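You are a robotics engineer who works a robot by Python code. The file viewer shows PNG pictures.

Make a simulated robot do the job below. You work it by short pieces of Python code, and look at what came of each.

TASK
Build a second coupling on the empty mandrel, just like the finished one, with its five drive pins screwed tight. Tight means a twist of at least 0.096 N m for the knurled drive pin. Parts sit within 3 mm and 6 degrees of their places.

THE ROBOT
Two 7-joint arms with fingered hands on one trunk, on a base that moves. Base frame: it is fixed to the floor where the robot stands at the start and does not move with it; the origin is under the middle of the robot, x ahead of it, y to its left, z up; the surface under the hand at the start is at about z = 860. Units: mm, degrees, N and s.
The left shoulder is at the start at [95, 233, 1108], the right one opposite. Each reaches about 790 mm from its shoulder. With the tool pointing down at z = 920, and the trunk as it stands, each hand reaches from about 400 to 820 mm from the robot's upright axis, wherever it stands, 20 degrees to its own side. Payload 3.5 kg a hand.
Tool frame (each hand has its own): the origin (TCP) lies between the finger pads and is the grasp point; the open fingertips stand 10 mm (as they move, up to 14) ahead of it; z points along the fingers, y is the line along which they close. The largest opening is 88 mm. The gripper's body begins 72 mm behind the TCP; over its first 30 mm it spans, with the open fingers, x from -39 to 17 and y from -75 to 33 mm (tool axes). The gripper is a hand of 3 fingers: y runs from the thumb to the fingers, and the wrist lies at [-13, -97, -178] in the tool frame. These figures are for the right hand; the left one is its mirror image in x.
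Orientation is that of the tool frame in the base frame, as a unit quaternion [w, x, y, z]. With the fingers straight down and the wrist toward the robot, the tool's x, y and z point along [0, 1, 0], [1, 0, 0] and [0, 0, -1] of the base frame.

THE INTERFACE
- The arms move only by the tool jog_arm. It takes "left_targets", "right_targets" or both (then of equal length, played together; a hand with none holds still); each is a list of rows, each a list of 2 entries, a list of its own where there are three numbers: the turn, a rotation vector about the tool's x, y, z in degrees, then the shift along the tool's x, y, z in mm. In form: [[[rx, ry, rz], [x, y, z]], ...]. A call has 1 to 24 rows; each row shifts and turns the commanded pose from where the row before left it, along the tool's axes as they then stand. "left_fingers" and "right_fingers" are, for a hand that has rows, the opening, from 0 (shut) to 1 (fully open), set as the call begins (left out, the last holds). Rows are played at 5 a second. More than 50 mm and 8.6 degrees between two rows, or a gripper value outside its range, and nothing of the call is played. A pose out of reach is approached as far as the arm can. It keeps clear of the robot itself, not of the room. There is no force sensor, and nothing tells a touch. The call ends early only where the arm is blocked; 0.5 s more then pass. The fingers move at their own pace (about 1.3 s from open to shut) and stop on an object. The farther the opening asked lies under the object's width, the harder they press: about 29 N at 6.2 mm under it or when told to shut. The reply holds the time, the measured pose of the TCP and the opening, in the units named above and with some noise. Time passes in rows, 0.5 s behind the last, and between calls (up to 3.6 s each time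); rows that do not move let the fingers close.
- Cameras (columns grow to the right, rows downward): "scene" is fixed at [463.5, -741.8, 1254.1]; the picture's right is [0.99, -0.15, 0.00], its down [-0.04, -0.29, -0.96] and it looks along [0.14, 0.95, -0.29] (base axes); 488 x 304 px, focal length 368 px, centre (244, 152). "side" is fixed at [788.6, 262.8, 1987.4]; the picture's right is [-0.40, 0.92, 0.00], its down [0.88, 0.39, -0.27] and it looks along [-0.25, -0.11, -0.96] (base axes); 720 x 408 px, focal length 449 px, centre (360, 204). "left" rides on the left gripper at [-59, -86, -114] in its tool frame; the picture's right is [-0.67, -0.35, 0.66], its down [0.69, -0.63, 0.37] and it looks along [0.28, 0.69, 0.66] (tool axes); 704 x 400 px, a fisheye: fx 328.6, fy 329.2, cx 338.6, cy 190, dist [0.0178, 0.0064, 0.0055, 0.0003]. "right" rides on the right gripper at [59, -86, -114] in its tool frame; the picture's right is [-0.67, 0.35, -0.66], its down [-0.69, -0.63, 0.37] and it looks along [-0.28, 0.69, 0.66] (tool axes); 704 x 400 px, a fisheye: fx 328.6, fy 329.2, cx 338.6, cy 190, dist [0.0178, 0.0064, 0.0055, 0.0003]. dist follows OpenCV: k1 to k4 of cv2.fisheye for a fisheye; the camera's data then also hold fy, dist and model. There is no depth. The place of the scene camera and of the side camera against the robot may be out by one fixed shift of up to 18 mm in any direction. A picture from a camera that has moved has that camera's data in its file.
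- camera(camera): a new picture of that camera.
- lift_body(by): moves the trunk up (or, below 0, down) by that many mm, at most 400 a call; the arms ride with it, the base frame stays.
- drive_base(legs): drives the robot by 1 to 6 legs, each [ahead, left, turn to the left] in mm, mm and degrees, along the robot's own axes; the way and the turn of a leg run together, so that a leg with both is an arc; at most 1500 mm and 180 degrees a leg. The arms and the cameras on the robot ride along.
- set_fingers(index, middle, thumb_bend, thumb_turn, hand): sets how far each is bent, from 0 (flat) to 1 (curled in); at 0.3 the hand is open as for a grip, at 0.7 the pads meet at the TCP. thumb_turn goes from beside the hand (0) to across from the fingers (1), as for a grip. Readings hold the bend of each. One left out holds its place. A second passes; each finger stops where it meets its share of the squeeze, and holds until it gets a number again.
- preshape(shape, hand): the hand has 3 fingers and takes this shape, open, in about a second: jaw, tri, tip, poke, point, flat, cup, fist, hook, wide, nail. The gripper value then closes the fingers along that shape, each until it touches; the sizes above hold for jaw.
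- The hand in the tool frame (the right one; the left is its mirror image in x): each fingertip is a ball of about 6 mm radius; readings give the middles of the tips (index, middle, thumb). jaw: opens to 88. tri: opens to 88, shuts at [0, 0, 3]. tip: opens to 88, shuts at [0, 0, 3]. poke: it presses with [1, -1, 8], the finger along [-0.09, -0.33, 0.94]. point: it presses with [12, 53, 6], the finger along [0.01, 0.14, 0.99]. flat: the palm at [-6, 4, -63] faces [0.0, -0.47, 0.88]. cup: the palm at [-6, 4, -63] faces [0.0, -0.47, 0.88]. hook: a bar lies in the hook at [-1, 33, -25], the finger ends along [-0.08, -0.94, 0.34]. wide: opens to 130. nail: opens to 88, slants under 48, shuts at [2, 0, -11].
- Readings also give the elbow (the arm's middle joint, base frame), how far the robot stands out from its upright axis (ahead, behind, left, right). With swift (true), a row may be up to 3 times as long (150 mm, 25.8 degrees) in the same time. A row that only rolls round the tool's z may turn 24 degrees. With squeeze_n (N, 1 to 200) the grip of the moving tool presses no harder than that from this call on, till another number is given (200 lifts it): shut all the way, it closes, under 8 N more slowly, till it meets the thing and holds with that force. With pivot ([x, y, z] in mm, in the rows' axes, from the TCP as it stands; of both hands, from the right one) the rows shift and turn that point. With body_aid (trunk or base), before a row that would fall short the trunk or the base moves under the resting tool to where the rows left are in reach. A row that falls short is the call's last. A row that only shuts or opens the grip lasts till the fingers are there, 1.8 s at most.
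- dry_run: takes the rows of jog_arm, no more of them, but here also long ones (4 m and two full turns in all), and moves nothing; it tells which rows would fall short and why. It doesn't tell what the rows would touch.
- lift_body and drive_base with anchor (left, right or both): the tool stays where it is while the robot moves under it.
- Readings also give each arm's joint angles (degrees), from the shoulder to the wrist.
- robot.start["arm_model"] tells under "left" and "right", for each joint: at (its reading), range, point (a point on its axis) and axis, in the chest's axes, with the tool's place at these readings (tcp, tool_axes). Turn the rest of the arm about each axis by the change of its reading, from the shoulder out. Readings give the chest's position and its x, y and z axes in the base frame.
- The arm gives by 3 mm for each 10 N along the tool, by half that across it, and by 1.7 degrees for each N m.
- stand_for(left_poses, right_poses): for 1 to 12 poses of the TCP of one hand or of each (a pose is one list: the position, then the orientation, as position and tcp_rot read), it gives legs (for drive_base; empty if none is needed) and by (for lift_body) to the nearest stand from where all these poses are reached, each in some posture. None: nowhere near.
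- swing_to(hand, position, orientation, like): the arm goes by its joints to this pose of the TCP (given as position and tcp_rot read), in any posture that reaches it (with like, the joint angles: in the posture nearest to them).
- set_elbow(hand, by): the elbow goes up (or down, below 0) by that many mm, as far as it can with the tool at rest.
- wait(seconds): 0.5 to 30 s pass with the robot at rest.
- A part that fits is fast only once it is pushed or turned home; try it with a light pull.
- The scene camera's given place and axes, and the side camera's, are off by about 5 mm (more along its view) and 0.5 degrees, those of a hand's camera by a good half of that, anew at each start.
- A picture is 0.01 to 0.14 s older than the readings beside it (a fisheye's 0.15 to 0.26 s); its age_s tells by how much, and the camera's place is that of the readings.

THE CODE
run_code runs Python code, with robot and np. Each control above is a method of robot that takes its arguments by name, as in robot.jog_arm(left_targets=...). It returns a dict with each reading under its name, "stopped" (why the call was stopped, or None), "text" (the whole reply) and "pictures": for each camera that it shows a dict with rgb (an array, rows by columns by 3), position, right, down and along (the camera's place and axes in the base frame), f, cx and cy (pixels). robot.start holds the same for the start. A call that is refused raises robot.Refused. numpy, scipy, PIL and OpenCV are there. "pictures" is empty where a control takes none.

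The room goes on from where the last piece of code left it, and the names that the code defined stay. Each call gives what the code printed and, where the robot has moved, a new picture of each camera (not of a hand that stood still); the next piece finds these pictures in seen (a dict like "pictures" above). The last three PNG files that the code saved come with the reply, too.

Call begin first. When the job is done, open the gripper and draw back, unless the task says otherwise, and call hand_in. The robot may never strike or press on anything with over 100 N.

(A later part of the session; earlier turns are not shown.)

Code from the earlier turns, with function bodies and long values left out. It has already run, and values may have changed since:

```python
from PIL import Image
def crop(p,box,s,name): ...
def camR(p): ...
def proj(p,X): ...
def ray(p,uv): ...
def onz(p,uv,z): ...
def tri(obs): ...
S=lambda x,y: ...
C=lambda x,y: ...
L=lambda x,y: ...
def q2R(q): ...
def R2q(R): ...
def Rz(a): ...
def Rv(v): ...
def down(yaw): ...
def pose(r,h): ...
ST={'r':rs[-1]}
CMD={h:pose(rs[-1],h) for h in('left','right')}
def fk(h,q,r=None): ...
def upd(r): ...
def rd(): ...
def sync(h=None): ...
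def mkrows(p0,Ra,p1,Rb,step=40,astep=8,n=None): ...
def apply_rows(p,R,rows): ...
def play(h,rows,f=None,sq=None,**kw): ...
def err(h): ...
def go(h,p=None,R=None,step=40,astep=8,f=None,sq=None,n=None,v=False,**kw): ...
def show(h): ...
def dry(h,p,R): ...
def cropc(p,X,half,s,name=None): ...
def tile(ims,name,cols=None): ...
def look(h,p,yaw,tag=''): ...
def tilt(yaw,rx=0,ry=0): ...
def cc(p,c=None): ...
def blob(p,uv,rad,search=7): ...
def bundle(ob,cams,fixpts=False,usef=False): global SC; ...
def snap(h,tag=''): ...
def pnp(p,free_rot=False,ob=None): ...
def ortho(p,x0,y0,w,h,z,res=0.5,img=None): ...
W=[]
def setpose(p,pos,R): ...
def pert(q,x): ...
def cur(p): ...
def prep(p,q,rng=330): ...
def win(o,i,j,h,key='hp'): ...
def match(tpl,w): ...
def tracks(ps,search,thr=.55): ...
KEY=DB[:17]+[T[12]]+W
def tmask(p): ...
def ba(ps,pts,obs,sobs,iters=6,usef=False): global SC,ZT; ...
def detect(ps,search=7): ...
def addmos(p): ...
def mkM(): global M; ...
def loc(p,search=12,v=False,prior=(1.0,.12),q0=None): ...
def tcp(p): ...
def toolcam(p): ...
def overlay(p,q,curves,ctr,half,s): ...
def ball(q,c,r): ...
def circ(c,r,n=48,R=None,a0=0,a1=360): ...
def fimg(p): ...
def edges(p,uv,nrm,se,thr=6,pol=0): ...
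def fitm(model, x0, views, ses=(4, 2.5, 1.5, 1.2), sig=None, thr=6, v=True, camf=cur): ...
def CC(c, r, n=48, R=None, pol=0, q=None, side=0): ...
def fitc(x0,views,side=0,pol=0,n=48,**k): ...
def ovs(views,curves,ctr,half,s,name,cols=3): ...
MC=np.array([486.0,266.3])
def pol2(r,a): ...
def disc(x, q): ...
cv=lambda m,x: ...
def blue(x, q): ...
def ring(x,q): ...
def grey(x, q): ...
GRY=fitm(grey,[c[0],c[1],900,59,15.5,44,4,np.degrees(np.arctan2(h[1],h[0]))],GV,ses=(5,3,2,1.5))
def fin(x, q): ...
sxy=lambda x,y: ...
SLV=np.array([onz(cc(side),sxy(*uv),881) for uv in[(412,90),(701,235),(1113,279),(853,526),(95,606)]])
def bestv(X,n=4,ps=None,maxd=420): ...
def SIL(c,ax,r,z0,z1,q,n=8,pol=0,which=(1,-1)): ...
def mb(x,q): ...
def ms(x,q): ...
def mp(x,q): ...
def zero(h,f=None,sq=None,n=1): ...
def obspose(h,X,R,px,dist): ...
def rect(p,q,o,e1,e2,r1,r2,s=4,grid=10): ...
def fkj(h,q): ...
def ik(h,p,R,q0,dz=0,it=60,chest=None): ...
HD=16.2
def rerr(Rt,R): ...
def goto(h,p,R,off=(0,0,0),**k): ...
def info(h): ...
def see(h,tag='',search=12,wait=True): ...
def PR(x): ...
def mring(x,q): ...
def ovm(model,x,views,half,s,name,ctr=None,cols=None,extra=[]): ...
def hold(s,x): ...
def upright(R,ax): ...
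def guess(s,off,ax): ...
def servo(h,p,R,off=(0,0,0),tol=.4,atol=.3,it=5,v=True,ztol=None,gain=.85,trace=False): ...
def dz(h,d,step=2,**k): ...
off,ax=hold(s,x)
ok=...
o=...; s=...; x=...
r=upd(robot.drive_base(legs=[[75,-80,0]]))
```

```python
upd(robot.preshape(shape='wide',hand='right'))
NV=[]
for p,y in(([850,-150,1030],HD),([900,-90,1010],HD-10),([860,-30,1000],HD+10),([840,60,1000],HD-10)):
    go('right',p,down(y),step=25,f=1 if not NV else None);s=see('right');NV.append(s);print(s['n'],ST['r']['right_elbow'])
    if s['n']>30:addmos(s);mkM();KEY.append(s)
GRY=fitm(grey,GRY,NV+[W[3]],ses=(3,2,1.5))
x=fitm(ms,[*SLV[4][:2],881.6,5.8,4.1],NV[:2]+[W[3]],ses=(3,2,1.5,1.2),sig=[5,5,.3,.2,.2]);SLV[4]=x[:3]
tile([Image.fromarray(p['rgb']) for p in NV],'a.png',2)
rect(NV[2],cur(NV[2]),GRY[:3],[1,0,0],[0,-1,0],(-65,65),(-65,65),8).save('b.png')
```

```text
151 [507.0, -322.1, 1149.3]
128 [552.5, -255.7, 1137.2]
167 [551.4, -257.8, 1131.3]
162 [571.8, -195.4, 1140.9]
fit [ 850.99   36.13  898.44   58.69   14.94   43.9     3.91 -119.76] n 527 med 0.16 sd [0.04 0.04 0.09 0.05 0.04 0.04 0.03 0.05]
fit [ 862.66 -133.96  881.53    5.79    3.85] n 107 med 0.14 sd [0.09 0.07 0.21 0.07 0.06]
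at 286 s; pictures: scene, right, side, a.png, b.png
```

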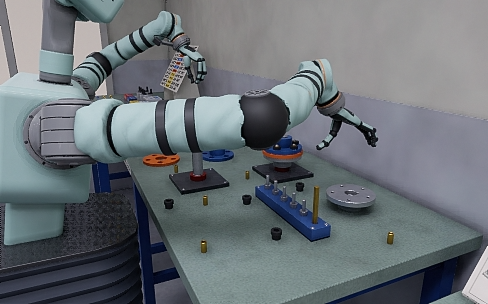

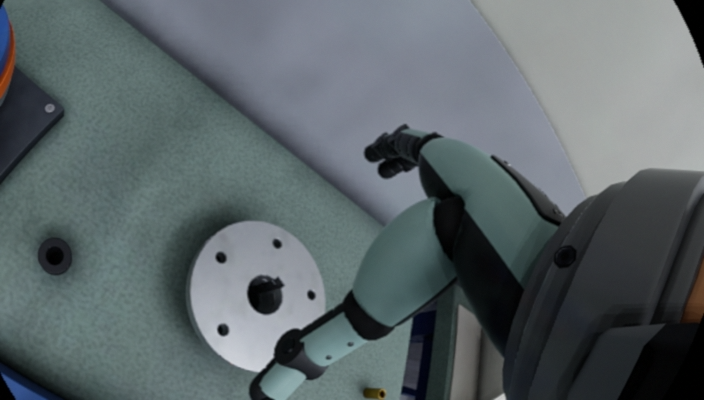

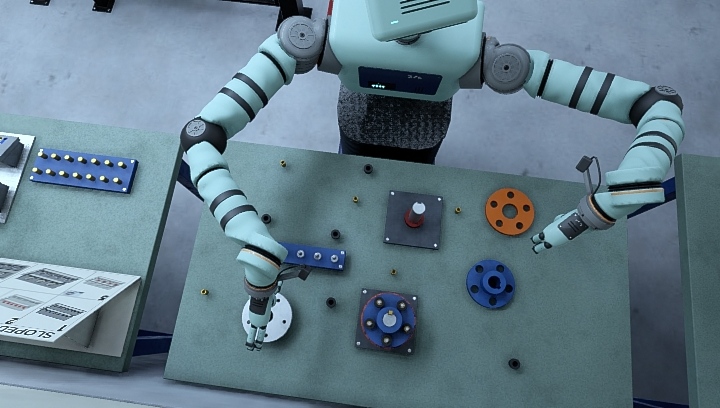

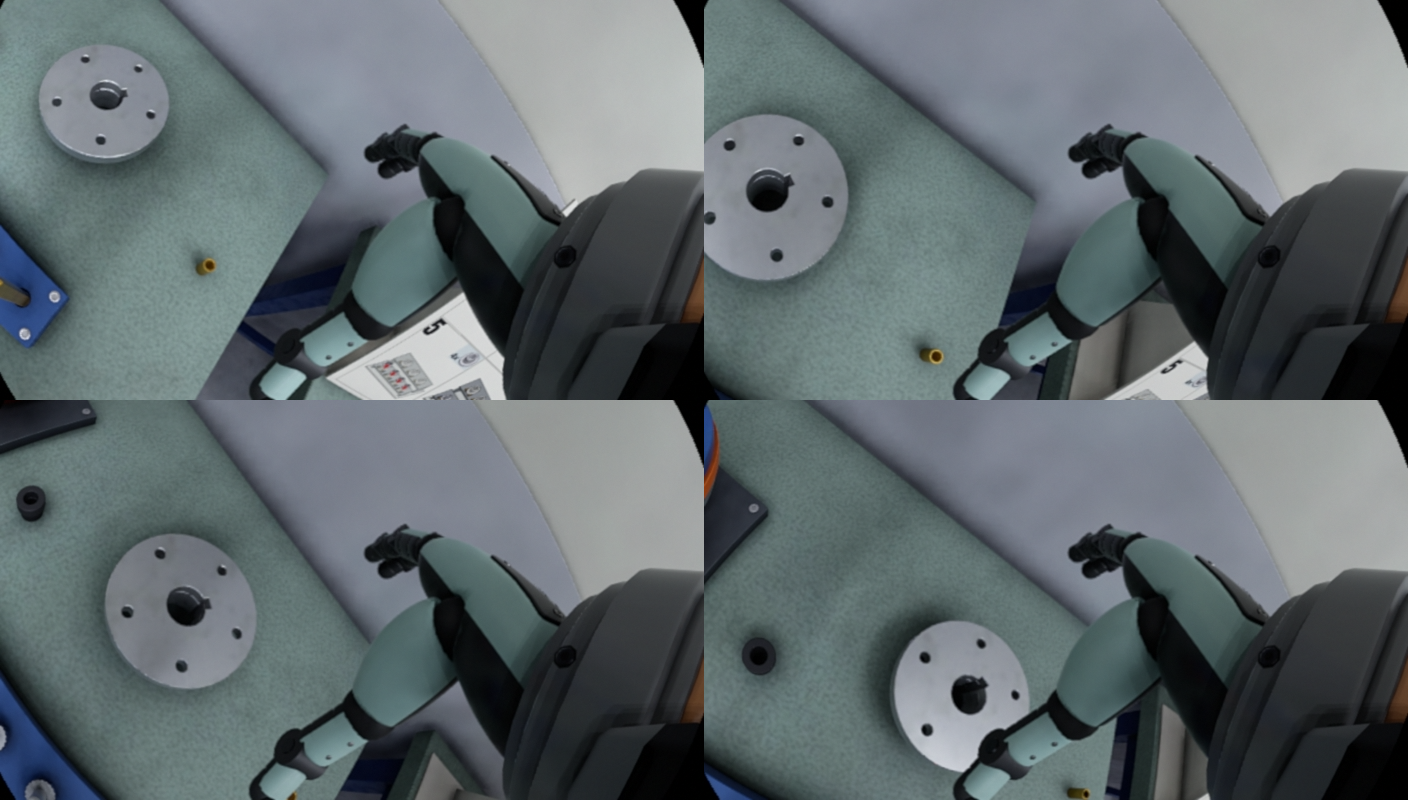

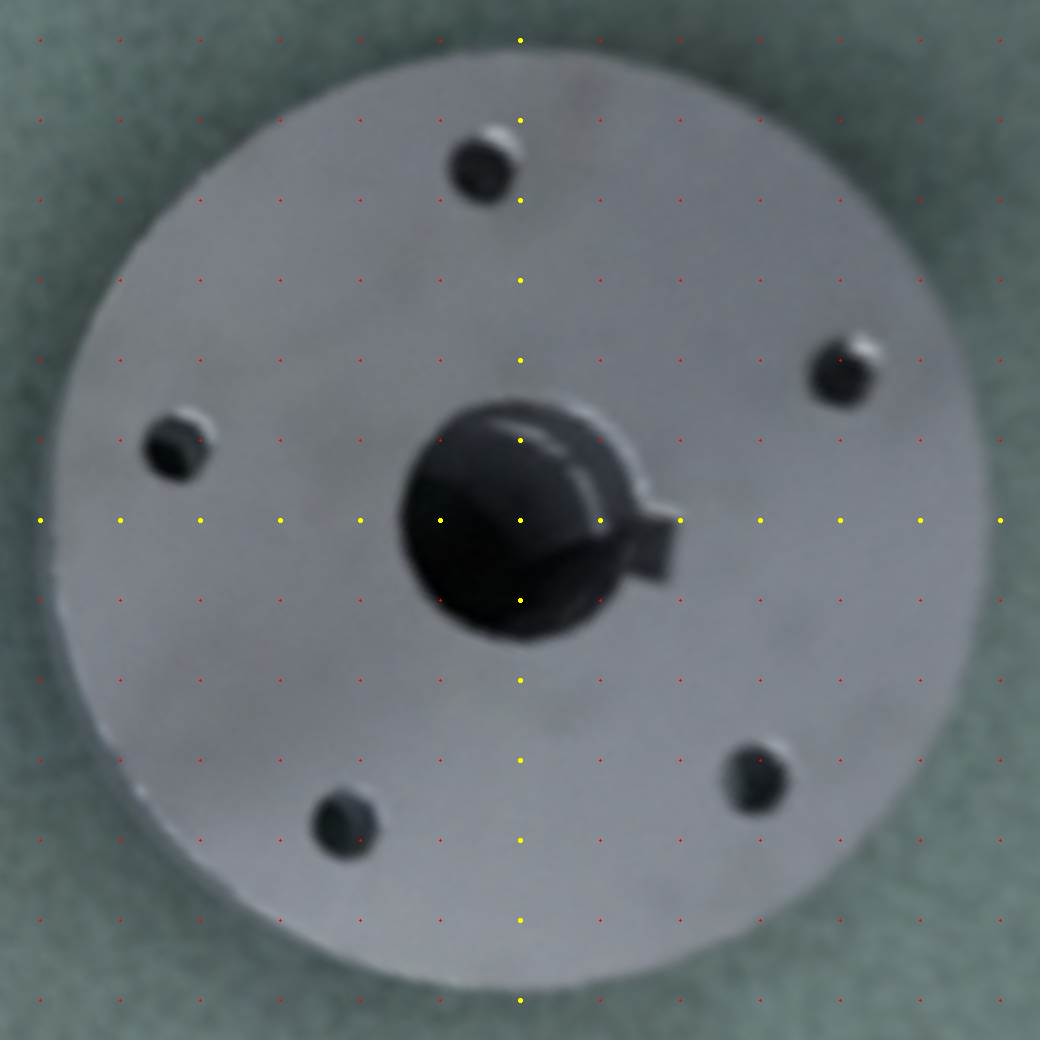

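```python
Rg=down(HD);WO=np.array([-1,0,-6.])
goto('right',[*GRY[:2],925],Rg,WO,step=15);s=servo('right',[*GRY[:2],925],Rg,WO,tol=.8,it=2)
x=fitm(grey,GRY,[s],ses=(5,3,2,1.5),sig=[9,9,.1,.1,.1,.1,.1,9])
assert np.linalg.norm(x[:2]-GRY[:2])<1.5
dz('right',-32,4);s=servo('right',[*GRY[:2],893],Rg,WO,tol=.8,it=1);info('right')
zero('right',0.5,25,n=6);info('right');s1=see('right');print(tcp(s1)[0])
dz('right',6,1);s2=see('right');print(tcp(s2)[0]);info('right')
def mgrey(x,q):  # top centre, tilt, spin
    R=PR(x)@Rz(x[5]);c=np.array(x[:3])
    return [CC(c,58.7,60,R,q=q,side=-1),CC(c,15.05,36,R,q=q,side=1)]+[CC(c+R@pol2(43.95,36+72*k),4,12,R,q=q) for k in range(5)]
G0=[*GRY[:3],0,0,GRY[7]+108]
for p in(s1,s2):x=fitm(mgrey,G0,[p],ses=(8,5,3,2,1.5),sig=[5,5,5,3,3,3])
tile([overlay(p,cur(p),[c[0][c[3]] for c in mgrey(G0,cur(p))],(310,250),150,3) for p in(s1,s2)],'a.png')
```

```text
servo right 0 e [0.52 0.22 0.37] w [-0.03 -0.07  0.04] n 127
fit [ 850.94   36.27  898.44   58.69   15.06   43.82    4.01 -119.73] n 77 med 0.2 sd [0.12 0.06 0.11 0.08 0.1  0.09 0.06 0.13]
servo right 1 e [-0.55 -0.91  0.45] w [-0.02 -0.11  0.03] n 108
right w 129.5 tips [[5.0, 70.6, -12.4], [-9.7, 70.8, -10.8], [0.0, -71.6, -12.7]] q [81.2, 56.0, -65.9, 77.1, 79.4, -69.5, 64.9] elbow [564.3, -218.3, 1082.7]
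right w 113.2 tips [[5.1, 61.5, -4.5], [-9.3, 60.4, -2.7], [0.3, -65.3, -6.8]] q [81.7, 55.8, -65.7, 76.4, 80.5, -70.1, 64.4] elbow [570.9, -217.8, 1084.4]
[851.88  38.65 889.84]
[851.05  39.75 903.94]
right w 75.7 tips [[6.2, 42.9, 3.9], [-9.0, 43.0, 4.2], [-0.9, -46.2, 2.0]] q [83.0, 55.9, -65.2, 75.8, 82.7, -71.7, 63.7] elbow [569.1, -214.7, 1093.0]
fit [850.57  36.06 898.69   0.4   -0.35 -11.45] n 77 med 0.26 sd [0.11 0.06 0.12 0.13 0.12 0.12]
fit [849.35  34.91 898.31  -4.17  -5.15  -8.15] n 14 med 0.15 sd [0.2  0.19 0.32 0.37 0.37 0.2 ]
at 296 s; pictures: scene, right, side, a.png
```

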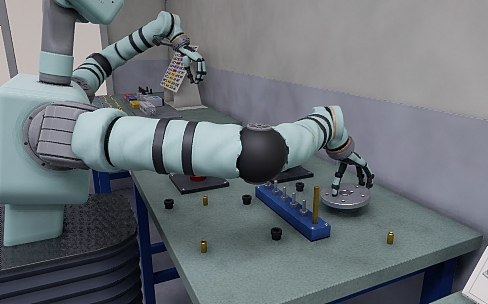

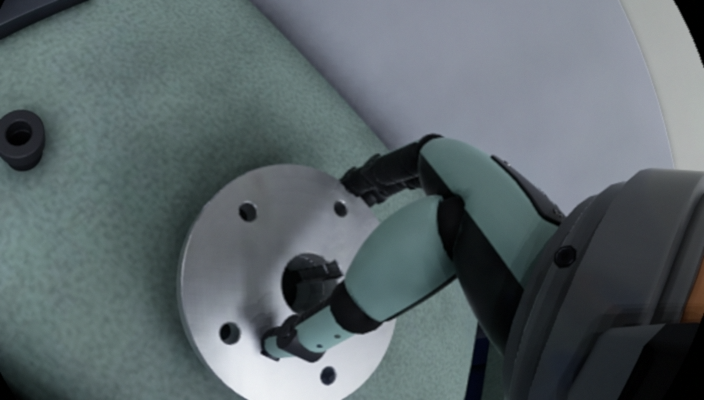

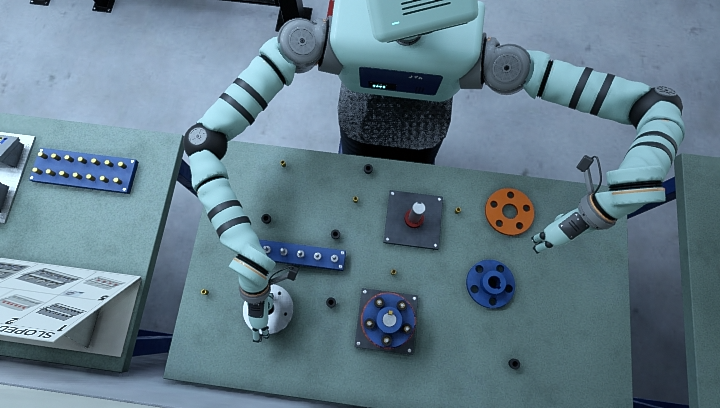

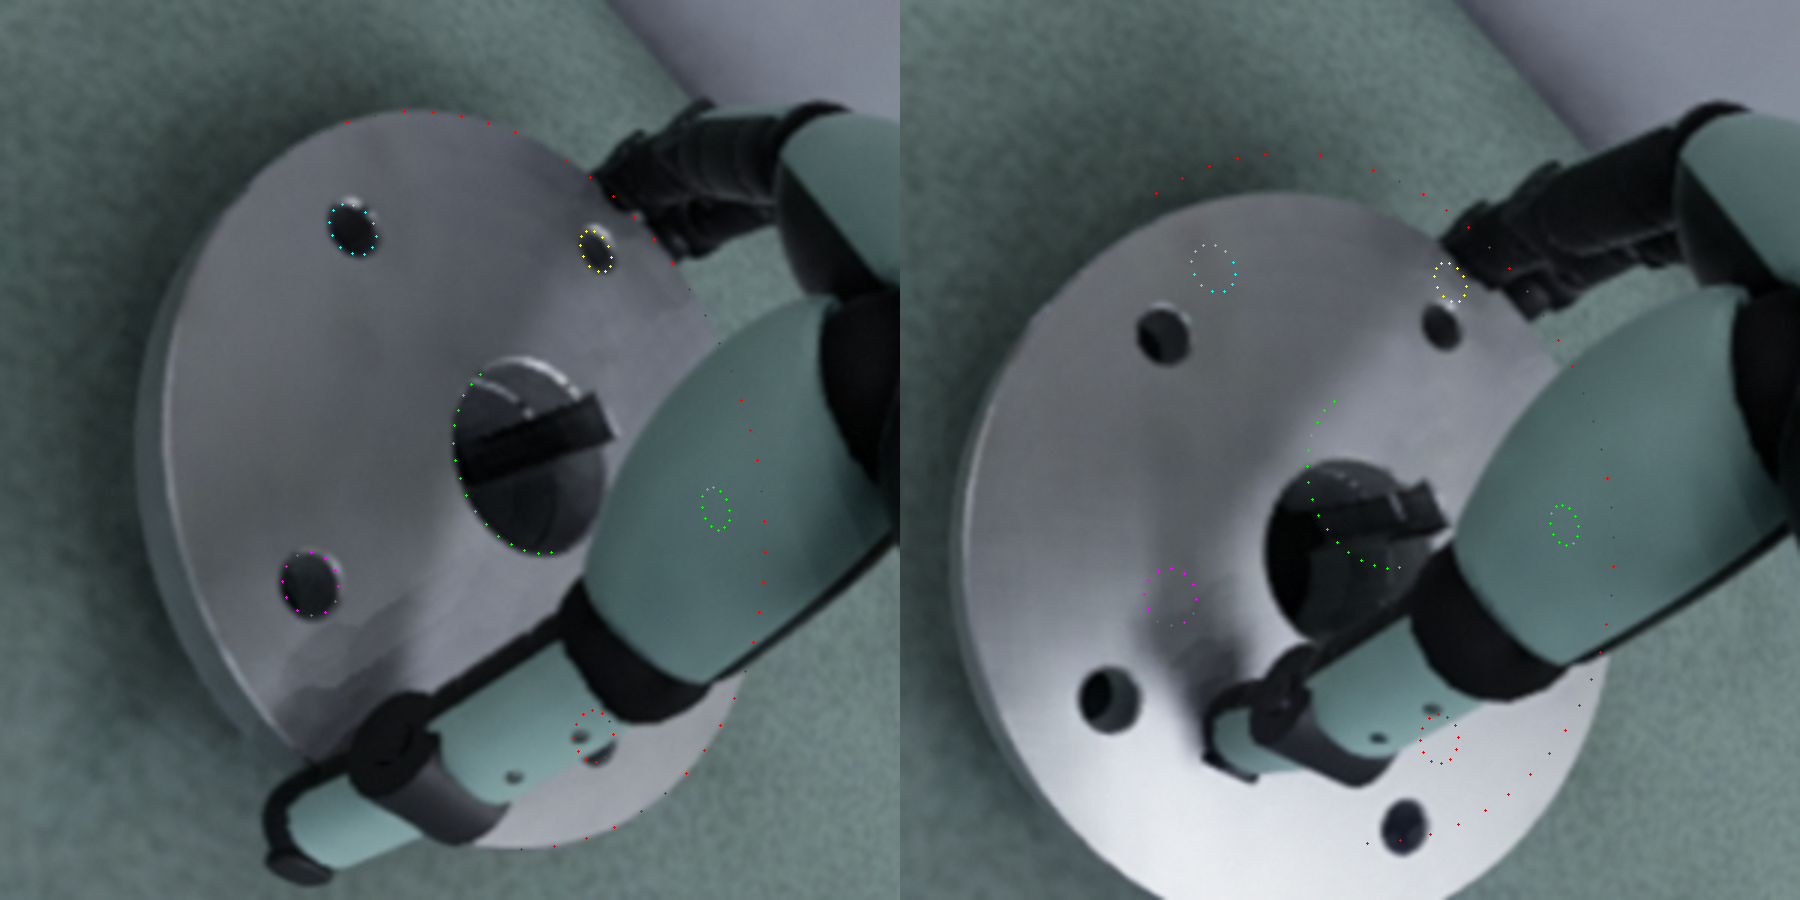

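```python
dz('right',8,.7,f=.62,sq=8);info('right');s1=see('right');print(tcp(s1)[0])
dz('right',20,1);info('right');s2=see('right');print(tcp(s2)[0])
dz('right',50,8);s3=see('right')
tile([cropc(p,(290,270),150,3) for p in(s1,s2)],'a.png')
```

```text
right w 76.3 tips [[5.1, 47.0, 3.2], [-9.3, 47.6, 3.3], [1.1, -48.0, 1.5]] q [82.7, 56.7, -65.1, 77.4, 82.0, -71.7, 64.3] elbow [567.3, -216.5, 1092.2]
[850.39  38.02 905.06]
right w 80.2 tips [[4.6, 43.8, 4.7], [-9.3, 46.2, 2.7], [0.0, -47.1, 1.6]] q [83.9, 57.5, -64.6, 78.5, 82.8, -73.2, 65.2] elbow [565.2, -218.9, 1099.7]
[850.46  38.45 920.68]
at 307 s; pictures: scene, right, side, a.png
```

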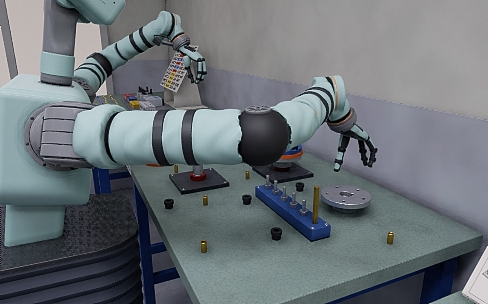

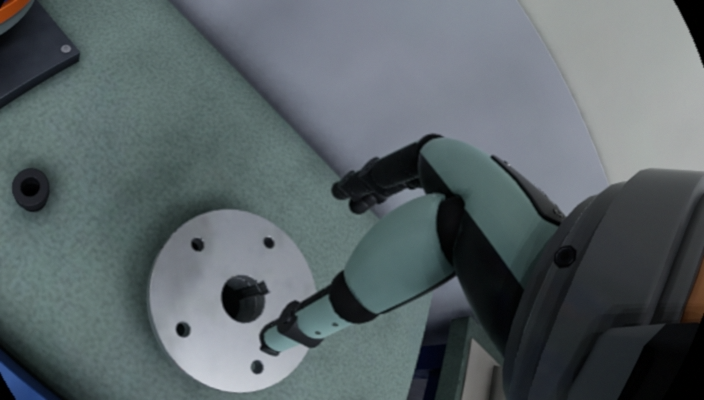

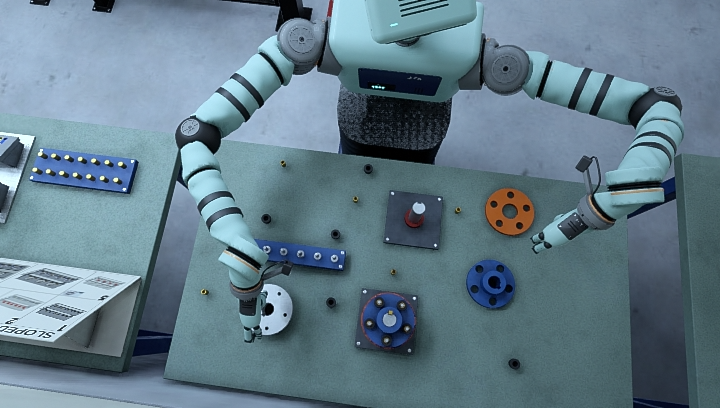

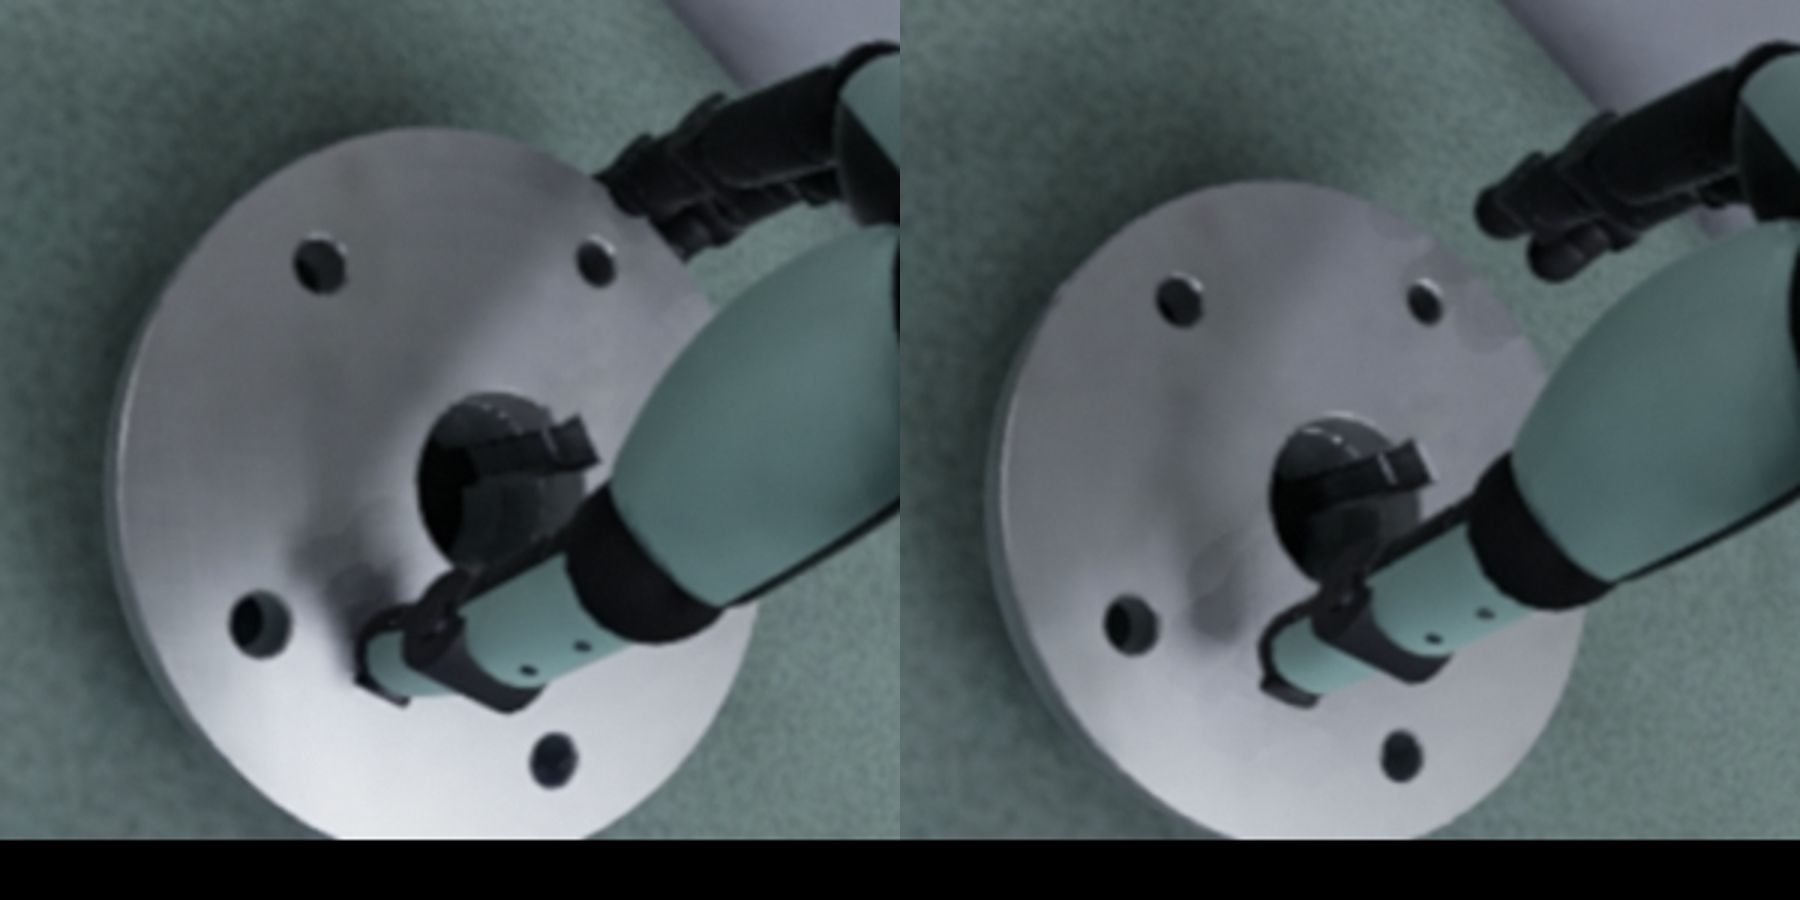

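```python
c=onz(cur(s3),(243,298),899);print(c)
G0=fitm(mgrey,[*c[:2],898.6,0,0,-11.8],[s3],ses=(8,5,3,2,1.5),sig=[9,9,.1,.1,.1,9])
upd(robot.preshape(shape='tri',hand='right'))
Rg=down(HD+18);GO=np.array([0,-37,-3.])   # hub top centre in the tool frame
goto('right',np.array(G0[:3])+[0,0,35],Rg,GO,step=15,f=.6,sq=29);s=servo('right',np.array(G0[:3])+[0,0,22],Rg,GO,tol=.8,it=3)
x=fitm(mgrey,G0,[s,s3],ses=(5,3,2,1.5),sig=[9,9,.1,.1,.1,9]);info('right')
assert np.linalg.norm(x[:2]-G0[:2])<1.5
dz('right',-22,2);s0=servo('right',G0[:3],Rg,GO,tol=.8,it=1)
zero('right',0,29,n=8);info('right');s1=see('right');print(tcp(s1)[0])
dz('right',8,1);s2=see('right');print(tcp(s0)[0],tcp(s2)[0],rerr(tcp(s2)[1],tcp(s0)[1]));info('right')
for p in(s1,s2):x=fitm(mgrey,np.array(G0)+[0,0,(tcp(p)[0]-tcp(s1)[0])[2]*.7,0,0,0],[p],ses=(10,7,5,3,2,1.5),sig=[5,5,5,3,3,3])
tile([overlay(p,cur(p),[c[0][c[3]] for c in mgrey(xx,cur(p))],(290,270),150,3) for p,xx in((s1,G0),(s2,x))],'a.png')
```

```text
[835.83  31.13 899.  ]
fit [836.17  30.98 898.36   0.02  -0.01 -12.2 ] n 98 med 0.17 sd [0.11 0.05 0.18 0.11 0.1  0.11]
servo: large error [ -2.21   0.29 -15.45]
servo right 0 e [ -2.21   0.29 -15.45] w [-0.24  0.1  -0.03] n 129
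fit [836.04  30.88 898.34   0.    -0.04 -12.23] n 189 med 0.21 sd [0.06 0.04 0.09 0.09 0.09 0.07]
right w 52.8 tips [[7.3, 31.9, 3.1], [-7.1, 31.6, 2.6], [0.2, -32.2, 2.6]] q [83.5, 53.3, -58.3, 66.5, 93.9, -68.8, 32.7] elbow [570.4, -204.7, 1091.2]
servo right 1 e [-1.29  0.8   0.52] w [ 0.3  -0.02 -0.05] n 104
right w 31.8 tips [[8.0, 23.4, 3.1], [-8.2, 25.0, 2.8], [0.2, -24.6, 1.9]] q [80.1, 52.0, -58.9, 66.4, 90.3, -65.0, 32.1] elbow [570.5, -201.3, 1071.4]
[867.94  50.87 894.58]
[868.05  50.98 894.71] [869.17  50.55 900.  ] [ 0.36 -0.37 -0.05]
right w 28.6 tips [[7.5, 23.5, 2.6], [-7.1, 23.5, 2.9], [0.8, -25.1, 2.9]] q [81.5, 53.2, -60.9, 67.3, 91.3, -63.9, 32.5] elbow [570.1, -202.2, 1080.0]
fit [835.76  30.78 898.59   0.12  -0.01 -12.23] n 85 med 0.22 sd [0.09 0.05 0.15 0.11 0.16 0.09]
fit [836.61  29.11 900.22   2.49  -3.16 -11.04] n 82 med 0.18 sd [0.1  0.05 0.16 0.12 0.18 0.08]
at 321 s; pictures: scene, right, side, a.png
```

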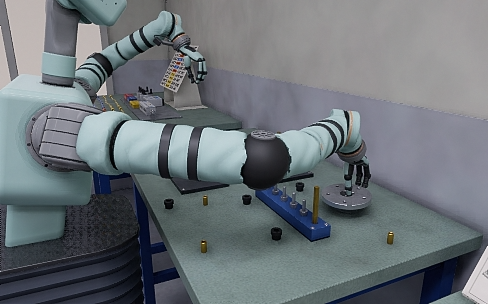

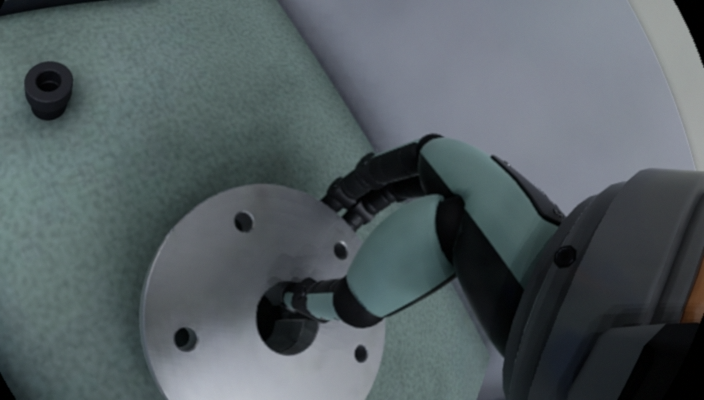

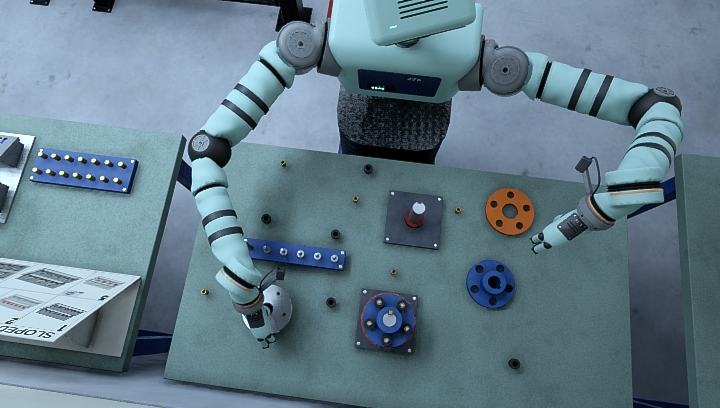

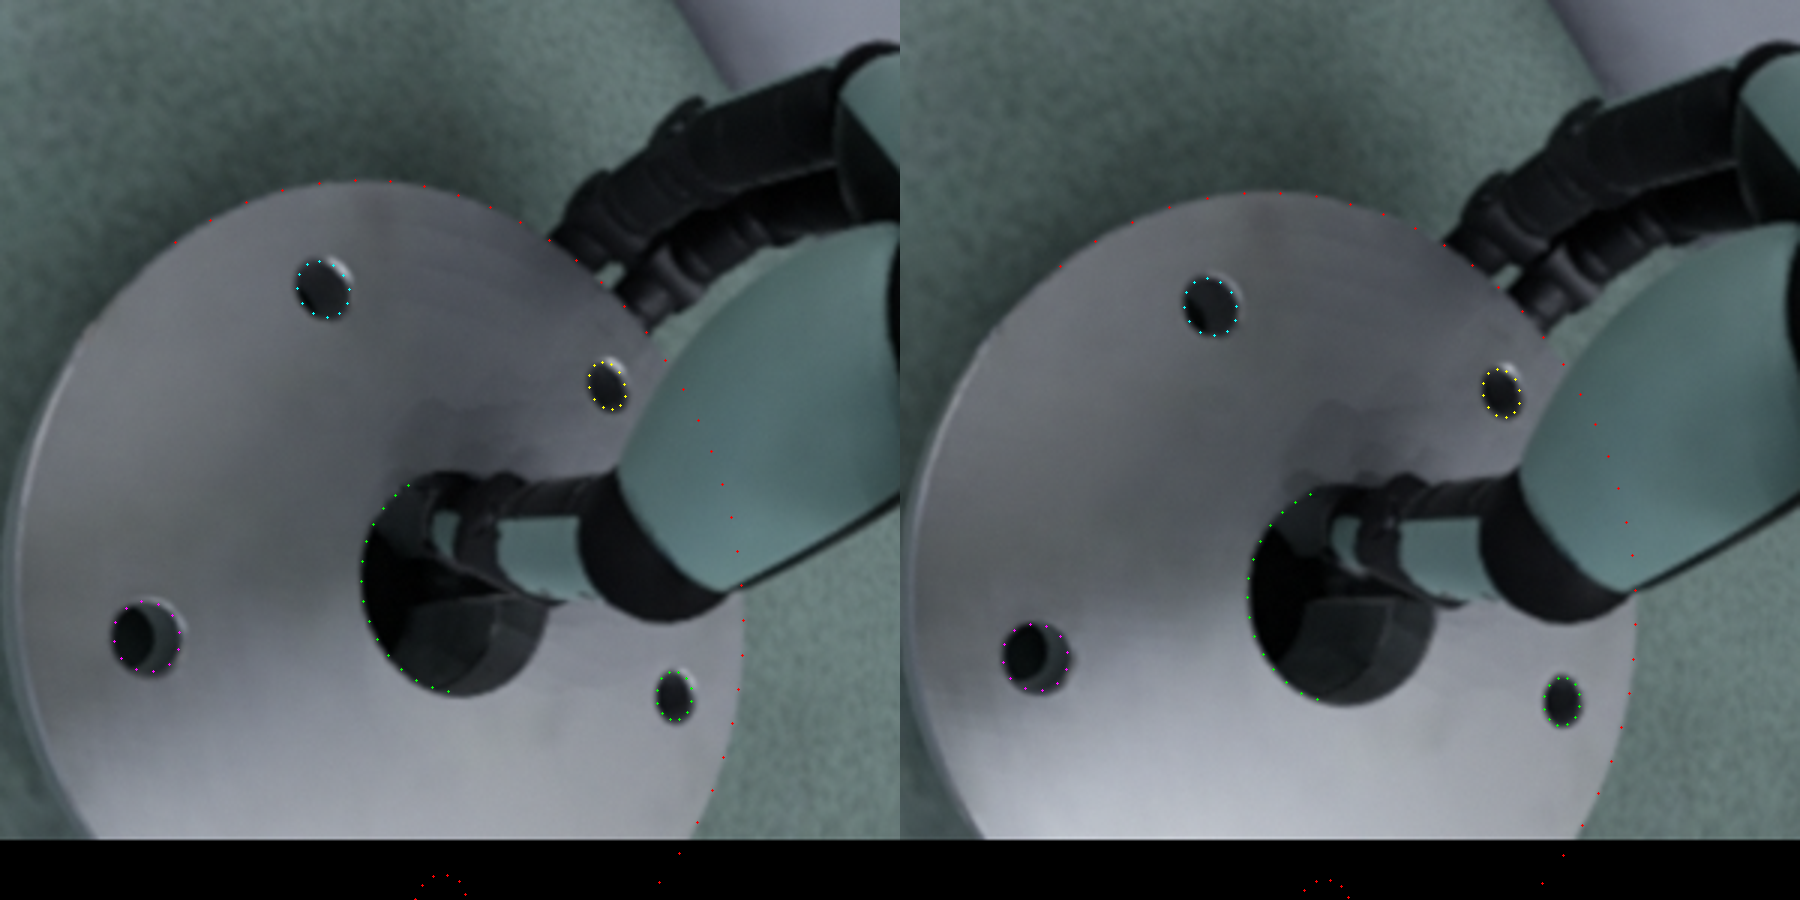

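```python
xx=x.copy();prev=s2
for k in range(4):
    dz('right',3,.7);s=see('right');off,ax=hold(prev,xx);g=guess(s,off,ax)+[xx[5]]
    xx=fitm(mgrey,g,[s],ses=(10,7,5,3,2,1.5),sig=[5,5,5,3,3,3],v=False);prev=s;tl=np.hypot(*xx[3:5])
    print(tcp(s)[0],CMD['right'][0][2],xx,'gap',round(xx[2]-40*np.cos(np.radians(tl))-28*np.sin(np.radians(tl))-858.5,1),ST['r']['right_fingertips'])
    if tl>12:break
ovm(mgrey,xx,[s],150,3,'a.png',ctr=(290,270))
```

```text
[869.02  50.11 902.33] 905.5638848416429 [836.26  28.62 901.16   2.58  -4.95 -10.78] gap 0.1 [[7.5, 23.5, 2.6], [-7.1, 23.5, 2.9], [-0.4, -24.7, 3.6]]
[869.01  50.44 904.86] 908.563884841643 [835.85  29.33 901.99   3.48  -6.32 -11.28] gap 0.3 [[7.5, 23.5, 2.6], [-7.1, 23.5, 2.9], [-0.4, -26.1, 2.8]]
[868.65  50.76 907.45] 911.5638848416431 [835.59  29.72 902.97   4.09  -7.78 -11.36] gap 0.7 [[7.8, 24.0, 2.9], [-7.1, 23.5, 2.9], [1.1, -26.0, 2.8]]
[867.68  50.32 915.33] 914.5638848416432 [834.48  29.41 910.62   4.06  -7.73 -11.56] gap 8.3 [[7.8, 24.0, 2.9], [-7.1, 23.5, 2.9], [1.1, -26.0, 2.8]]
at 329 s; pictures: scene, right, side, a.png
```

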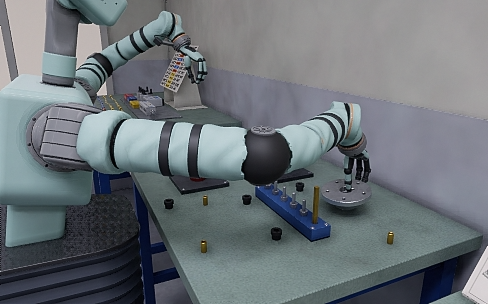

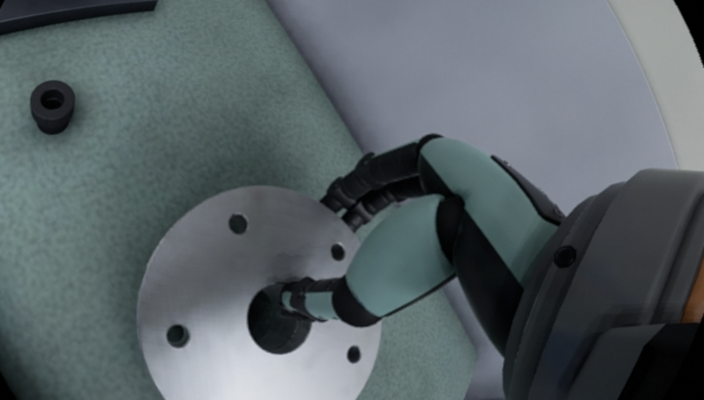

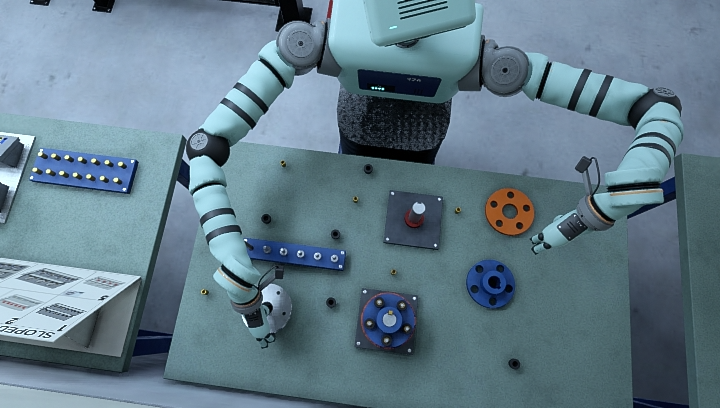

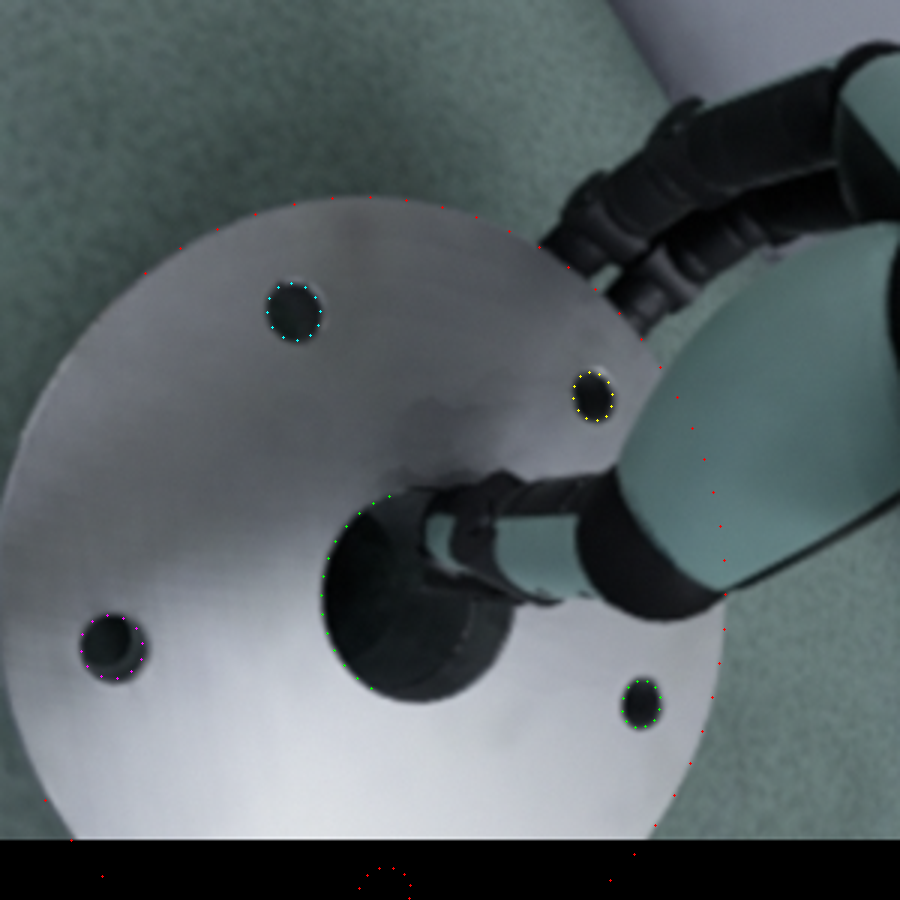

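```python
dz('right',-9,1);dz('right',-7,.7);s=see('right');print(tcp(s)[0]);info('right')
zero('right',.6,29,n=4);s=see('right');print(tcp(s)[0]);info('right')
dz('right',30,3);s=see('right')
G0=fitm(mgrey,[835.8,30.5,898.4,0,0,-12],[s],ses=(10,8,5,3,2,1.5),sig=[9,9,.1,.1,.1,9])
Rg=tilt(G0[5],-5,0)@np.eye(3);print('y axis',Rg[:,1])
Rg=tilt(G0[5],5,0);print('y axis',Rg[:,1])
ovm(mgrey,G0,[s],150,3,'a.png',ctr=(290,270))
```

```text
[866.61  50.82 902.45]
right w 28.0 tips [[6.7, 23.4, 3.7], [-4.5, 24.8, 3.4], [-0.6, -24.5, 2.0]] q [82.0, 53.0, -60.7, 67.0, 92.3, -65.7, 32.8] elbow [573.5, -201.9, 1080.1]
[866.98  50.93 899.86]
right w 52.8 tips [[6.4, 31.8, 3.9], [-6.9, 32.9, 3.7], [-0.5, -33.7, 1.9]] q [81.4, 52.9, -60.6, 66.9, 91.6, -64.6, 32.4] elbow [571.5, -205.1, 1079.9]
fit [836.22  29.71 898.63  -0.01  -0.01  -8.42] n 87 med 0.17 sd [0.09 0.05 0.17 0.09 0.1  0.07]
y axis [ 0.99 -0.15  0.09]
y axis [ 0.99 -0.15 -0.09]
at 339 s; pictures: scene, right, side, a.png
```

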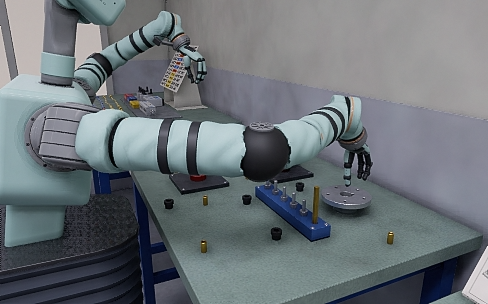

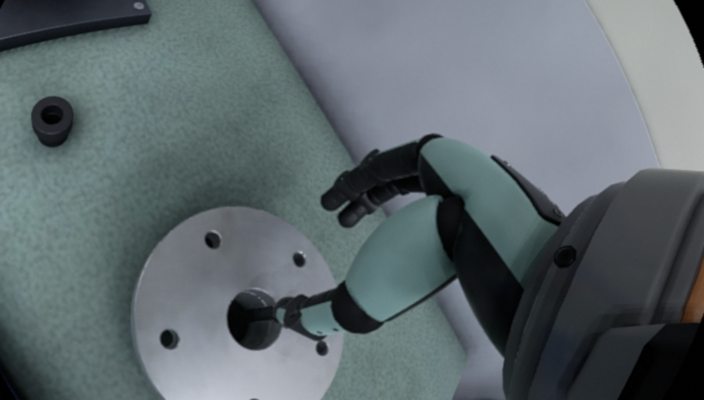

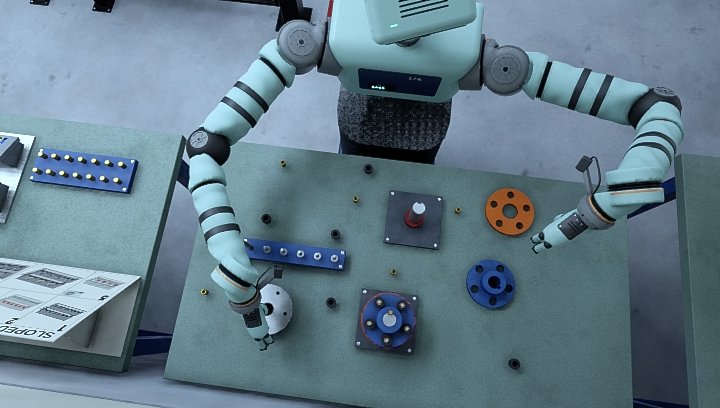

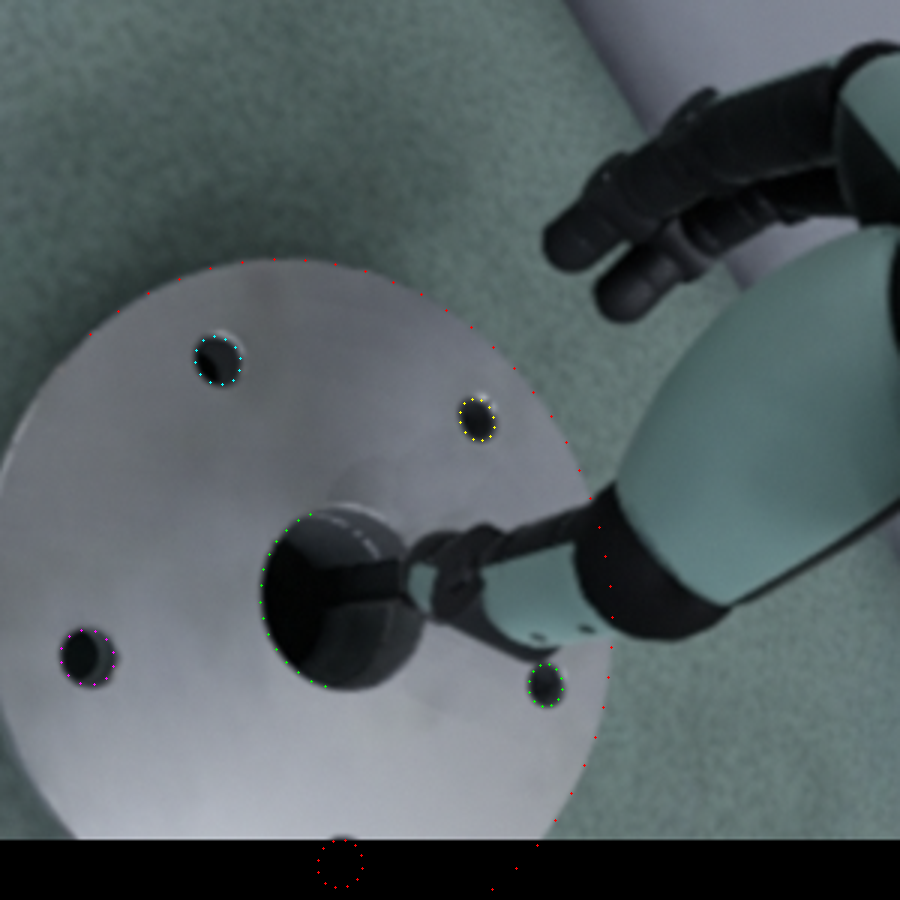

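```python
Rg=tilt(G0[5],3,0);PC=np.array([0,0,3.]);pc=np.array([*G0[:2],0])+pol2(37.5,G0[5])+[0,0,889.6]
goto('right',pc+[0,0,28],Rg,PC,step=10,astep=5);s=servo('right',pc+[0,0,22],Rg,PC,tol=.6,it=4)
x=fitm(mgrey,G0,[s],ses=(5,3,2,1.5),sig=[9,9,.1,.1,.1,9]);assert np.linalg.norm(x[:2]-G0[:2])<1.5
dz('right',-22,2);s0=servo('right',pc,Rg,PC,tol=.7,it=2)
zero('right',0,29,n=8);info('right')
zero('right',0,45,n=8);info('right');s1=see('right');print(tcp(s1)[0])
xx=fitm(mgrey,G0,[s1],ses=(5,3,2,1.5),sig=[9,9,1,1,1,9]);prev=s1
def hubstep(d,st=.8):
    global xx,prev
    if d:dz('right',d,st)
    s=see('right');off,ax=hold(prev,xx);Ra=tcp(s)[1];Rp=tcp(prev)[1];g=guess(s,off,ax)+[xx[5]+rerr(Ra,Rp)[2]]
    xx=fitm(mgrey,g,[s],ses=(10,7,5,3,2,1.5),sig=[5,5,5,3,3,3],v=False);prev=s;tl=np.hypot(*xx[3:5]);off,ax=hold(s,xx)
    dep=lambda y:-(np.array([0,y,3])-off)@ax
    print(tcp(s)[0],round(CMD['right'][0][2],1),xx,'gap',round(xx[2]-40*np.cos(np.radians(tl))-28*np.sin(np.radians(tl))-858.5,1),'depth thumb %.1f fingers %.1f'%(dep(-24),dep(24)),ST['r']['right_gripper_width'])
    return s
for k in range(4):s=hubstep(4)
tile([overlay(p,cur(p),[c[0][c[3]] for c in mgrey(x_,cur(p))],(290,270),150,3) for p,x_ in((s1,G0),(s,xx))],'a.png')
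```

```text
servo right 2 e [ 0.15 -0.37  0.45] w [-0.1   0.17 -0.12] n 83
fit [836.43  30.05 898.62  -0.1    0.37  -8.51] n 79 med 0.19 sd [0.07 0.06 0.1  0.13 0.16 0.09]
servo right 2 e [-0.11  0.52 -0.56] w [-0.09  0.17 -0.11] n 74
right w 28.8 tips [[7.7, 23.3, 3.0], [-8.1, 23.3, 3.0], [0.2, -21.9, 2.4]] q [87.3, 50.5, -70.8, 66.8, 81.8, -82.9, 89.5] elbow [576.5, -181.9, 1097.9]
right w 28.6 tips [[7.7, 23.3, 3.0], [-8.1, 23.3, 3.0], [0.2, -21.9, 2.4]] q [87.3, 50.5, -70.9, 66.8, 81.7, -82.9, 89.6] elbow [576.5, -181.9, 1097.9]
[874.68  23.77 892.92]
fit [836.15  29.91 898.6   -0.17  -0.04  -8.7 ] n 68 med 0.18 sd [0.12 0.08 0.2  0.15 0.17 0.1 ]
[874.16  23.54 893.9 ] 895.7 [835.28  29.81 899.    -0.07  -0.53  -9.  ] gap 0.2 depth thumb 7.1 fingers 9.8 28.4
[874.34  23.72 896.79] 899.7 [834.22  27.64 899.73  -0.12  -2.85  -5.09] gap -0.1 depth thumb 5.7 fingers 10.1 26.1
[874.6   22.38 900.54] 903.7 [834.18  27.93 900.98  -1.51  -5.32  -6.22] gap -0.0 depth thumb 4.0 fingers 10.6 26.1
[875.98  23.42 907.67] 907.7 [835.84  30.99 903.15  -1.98  -9.56  -8.42] gap 0.5 depth thumb 0.3 fingers 10.5 25.9
at 362 s; pictures: scene, right, side, a.png
```

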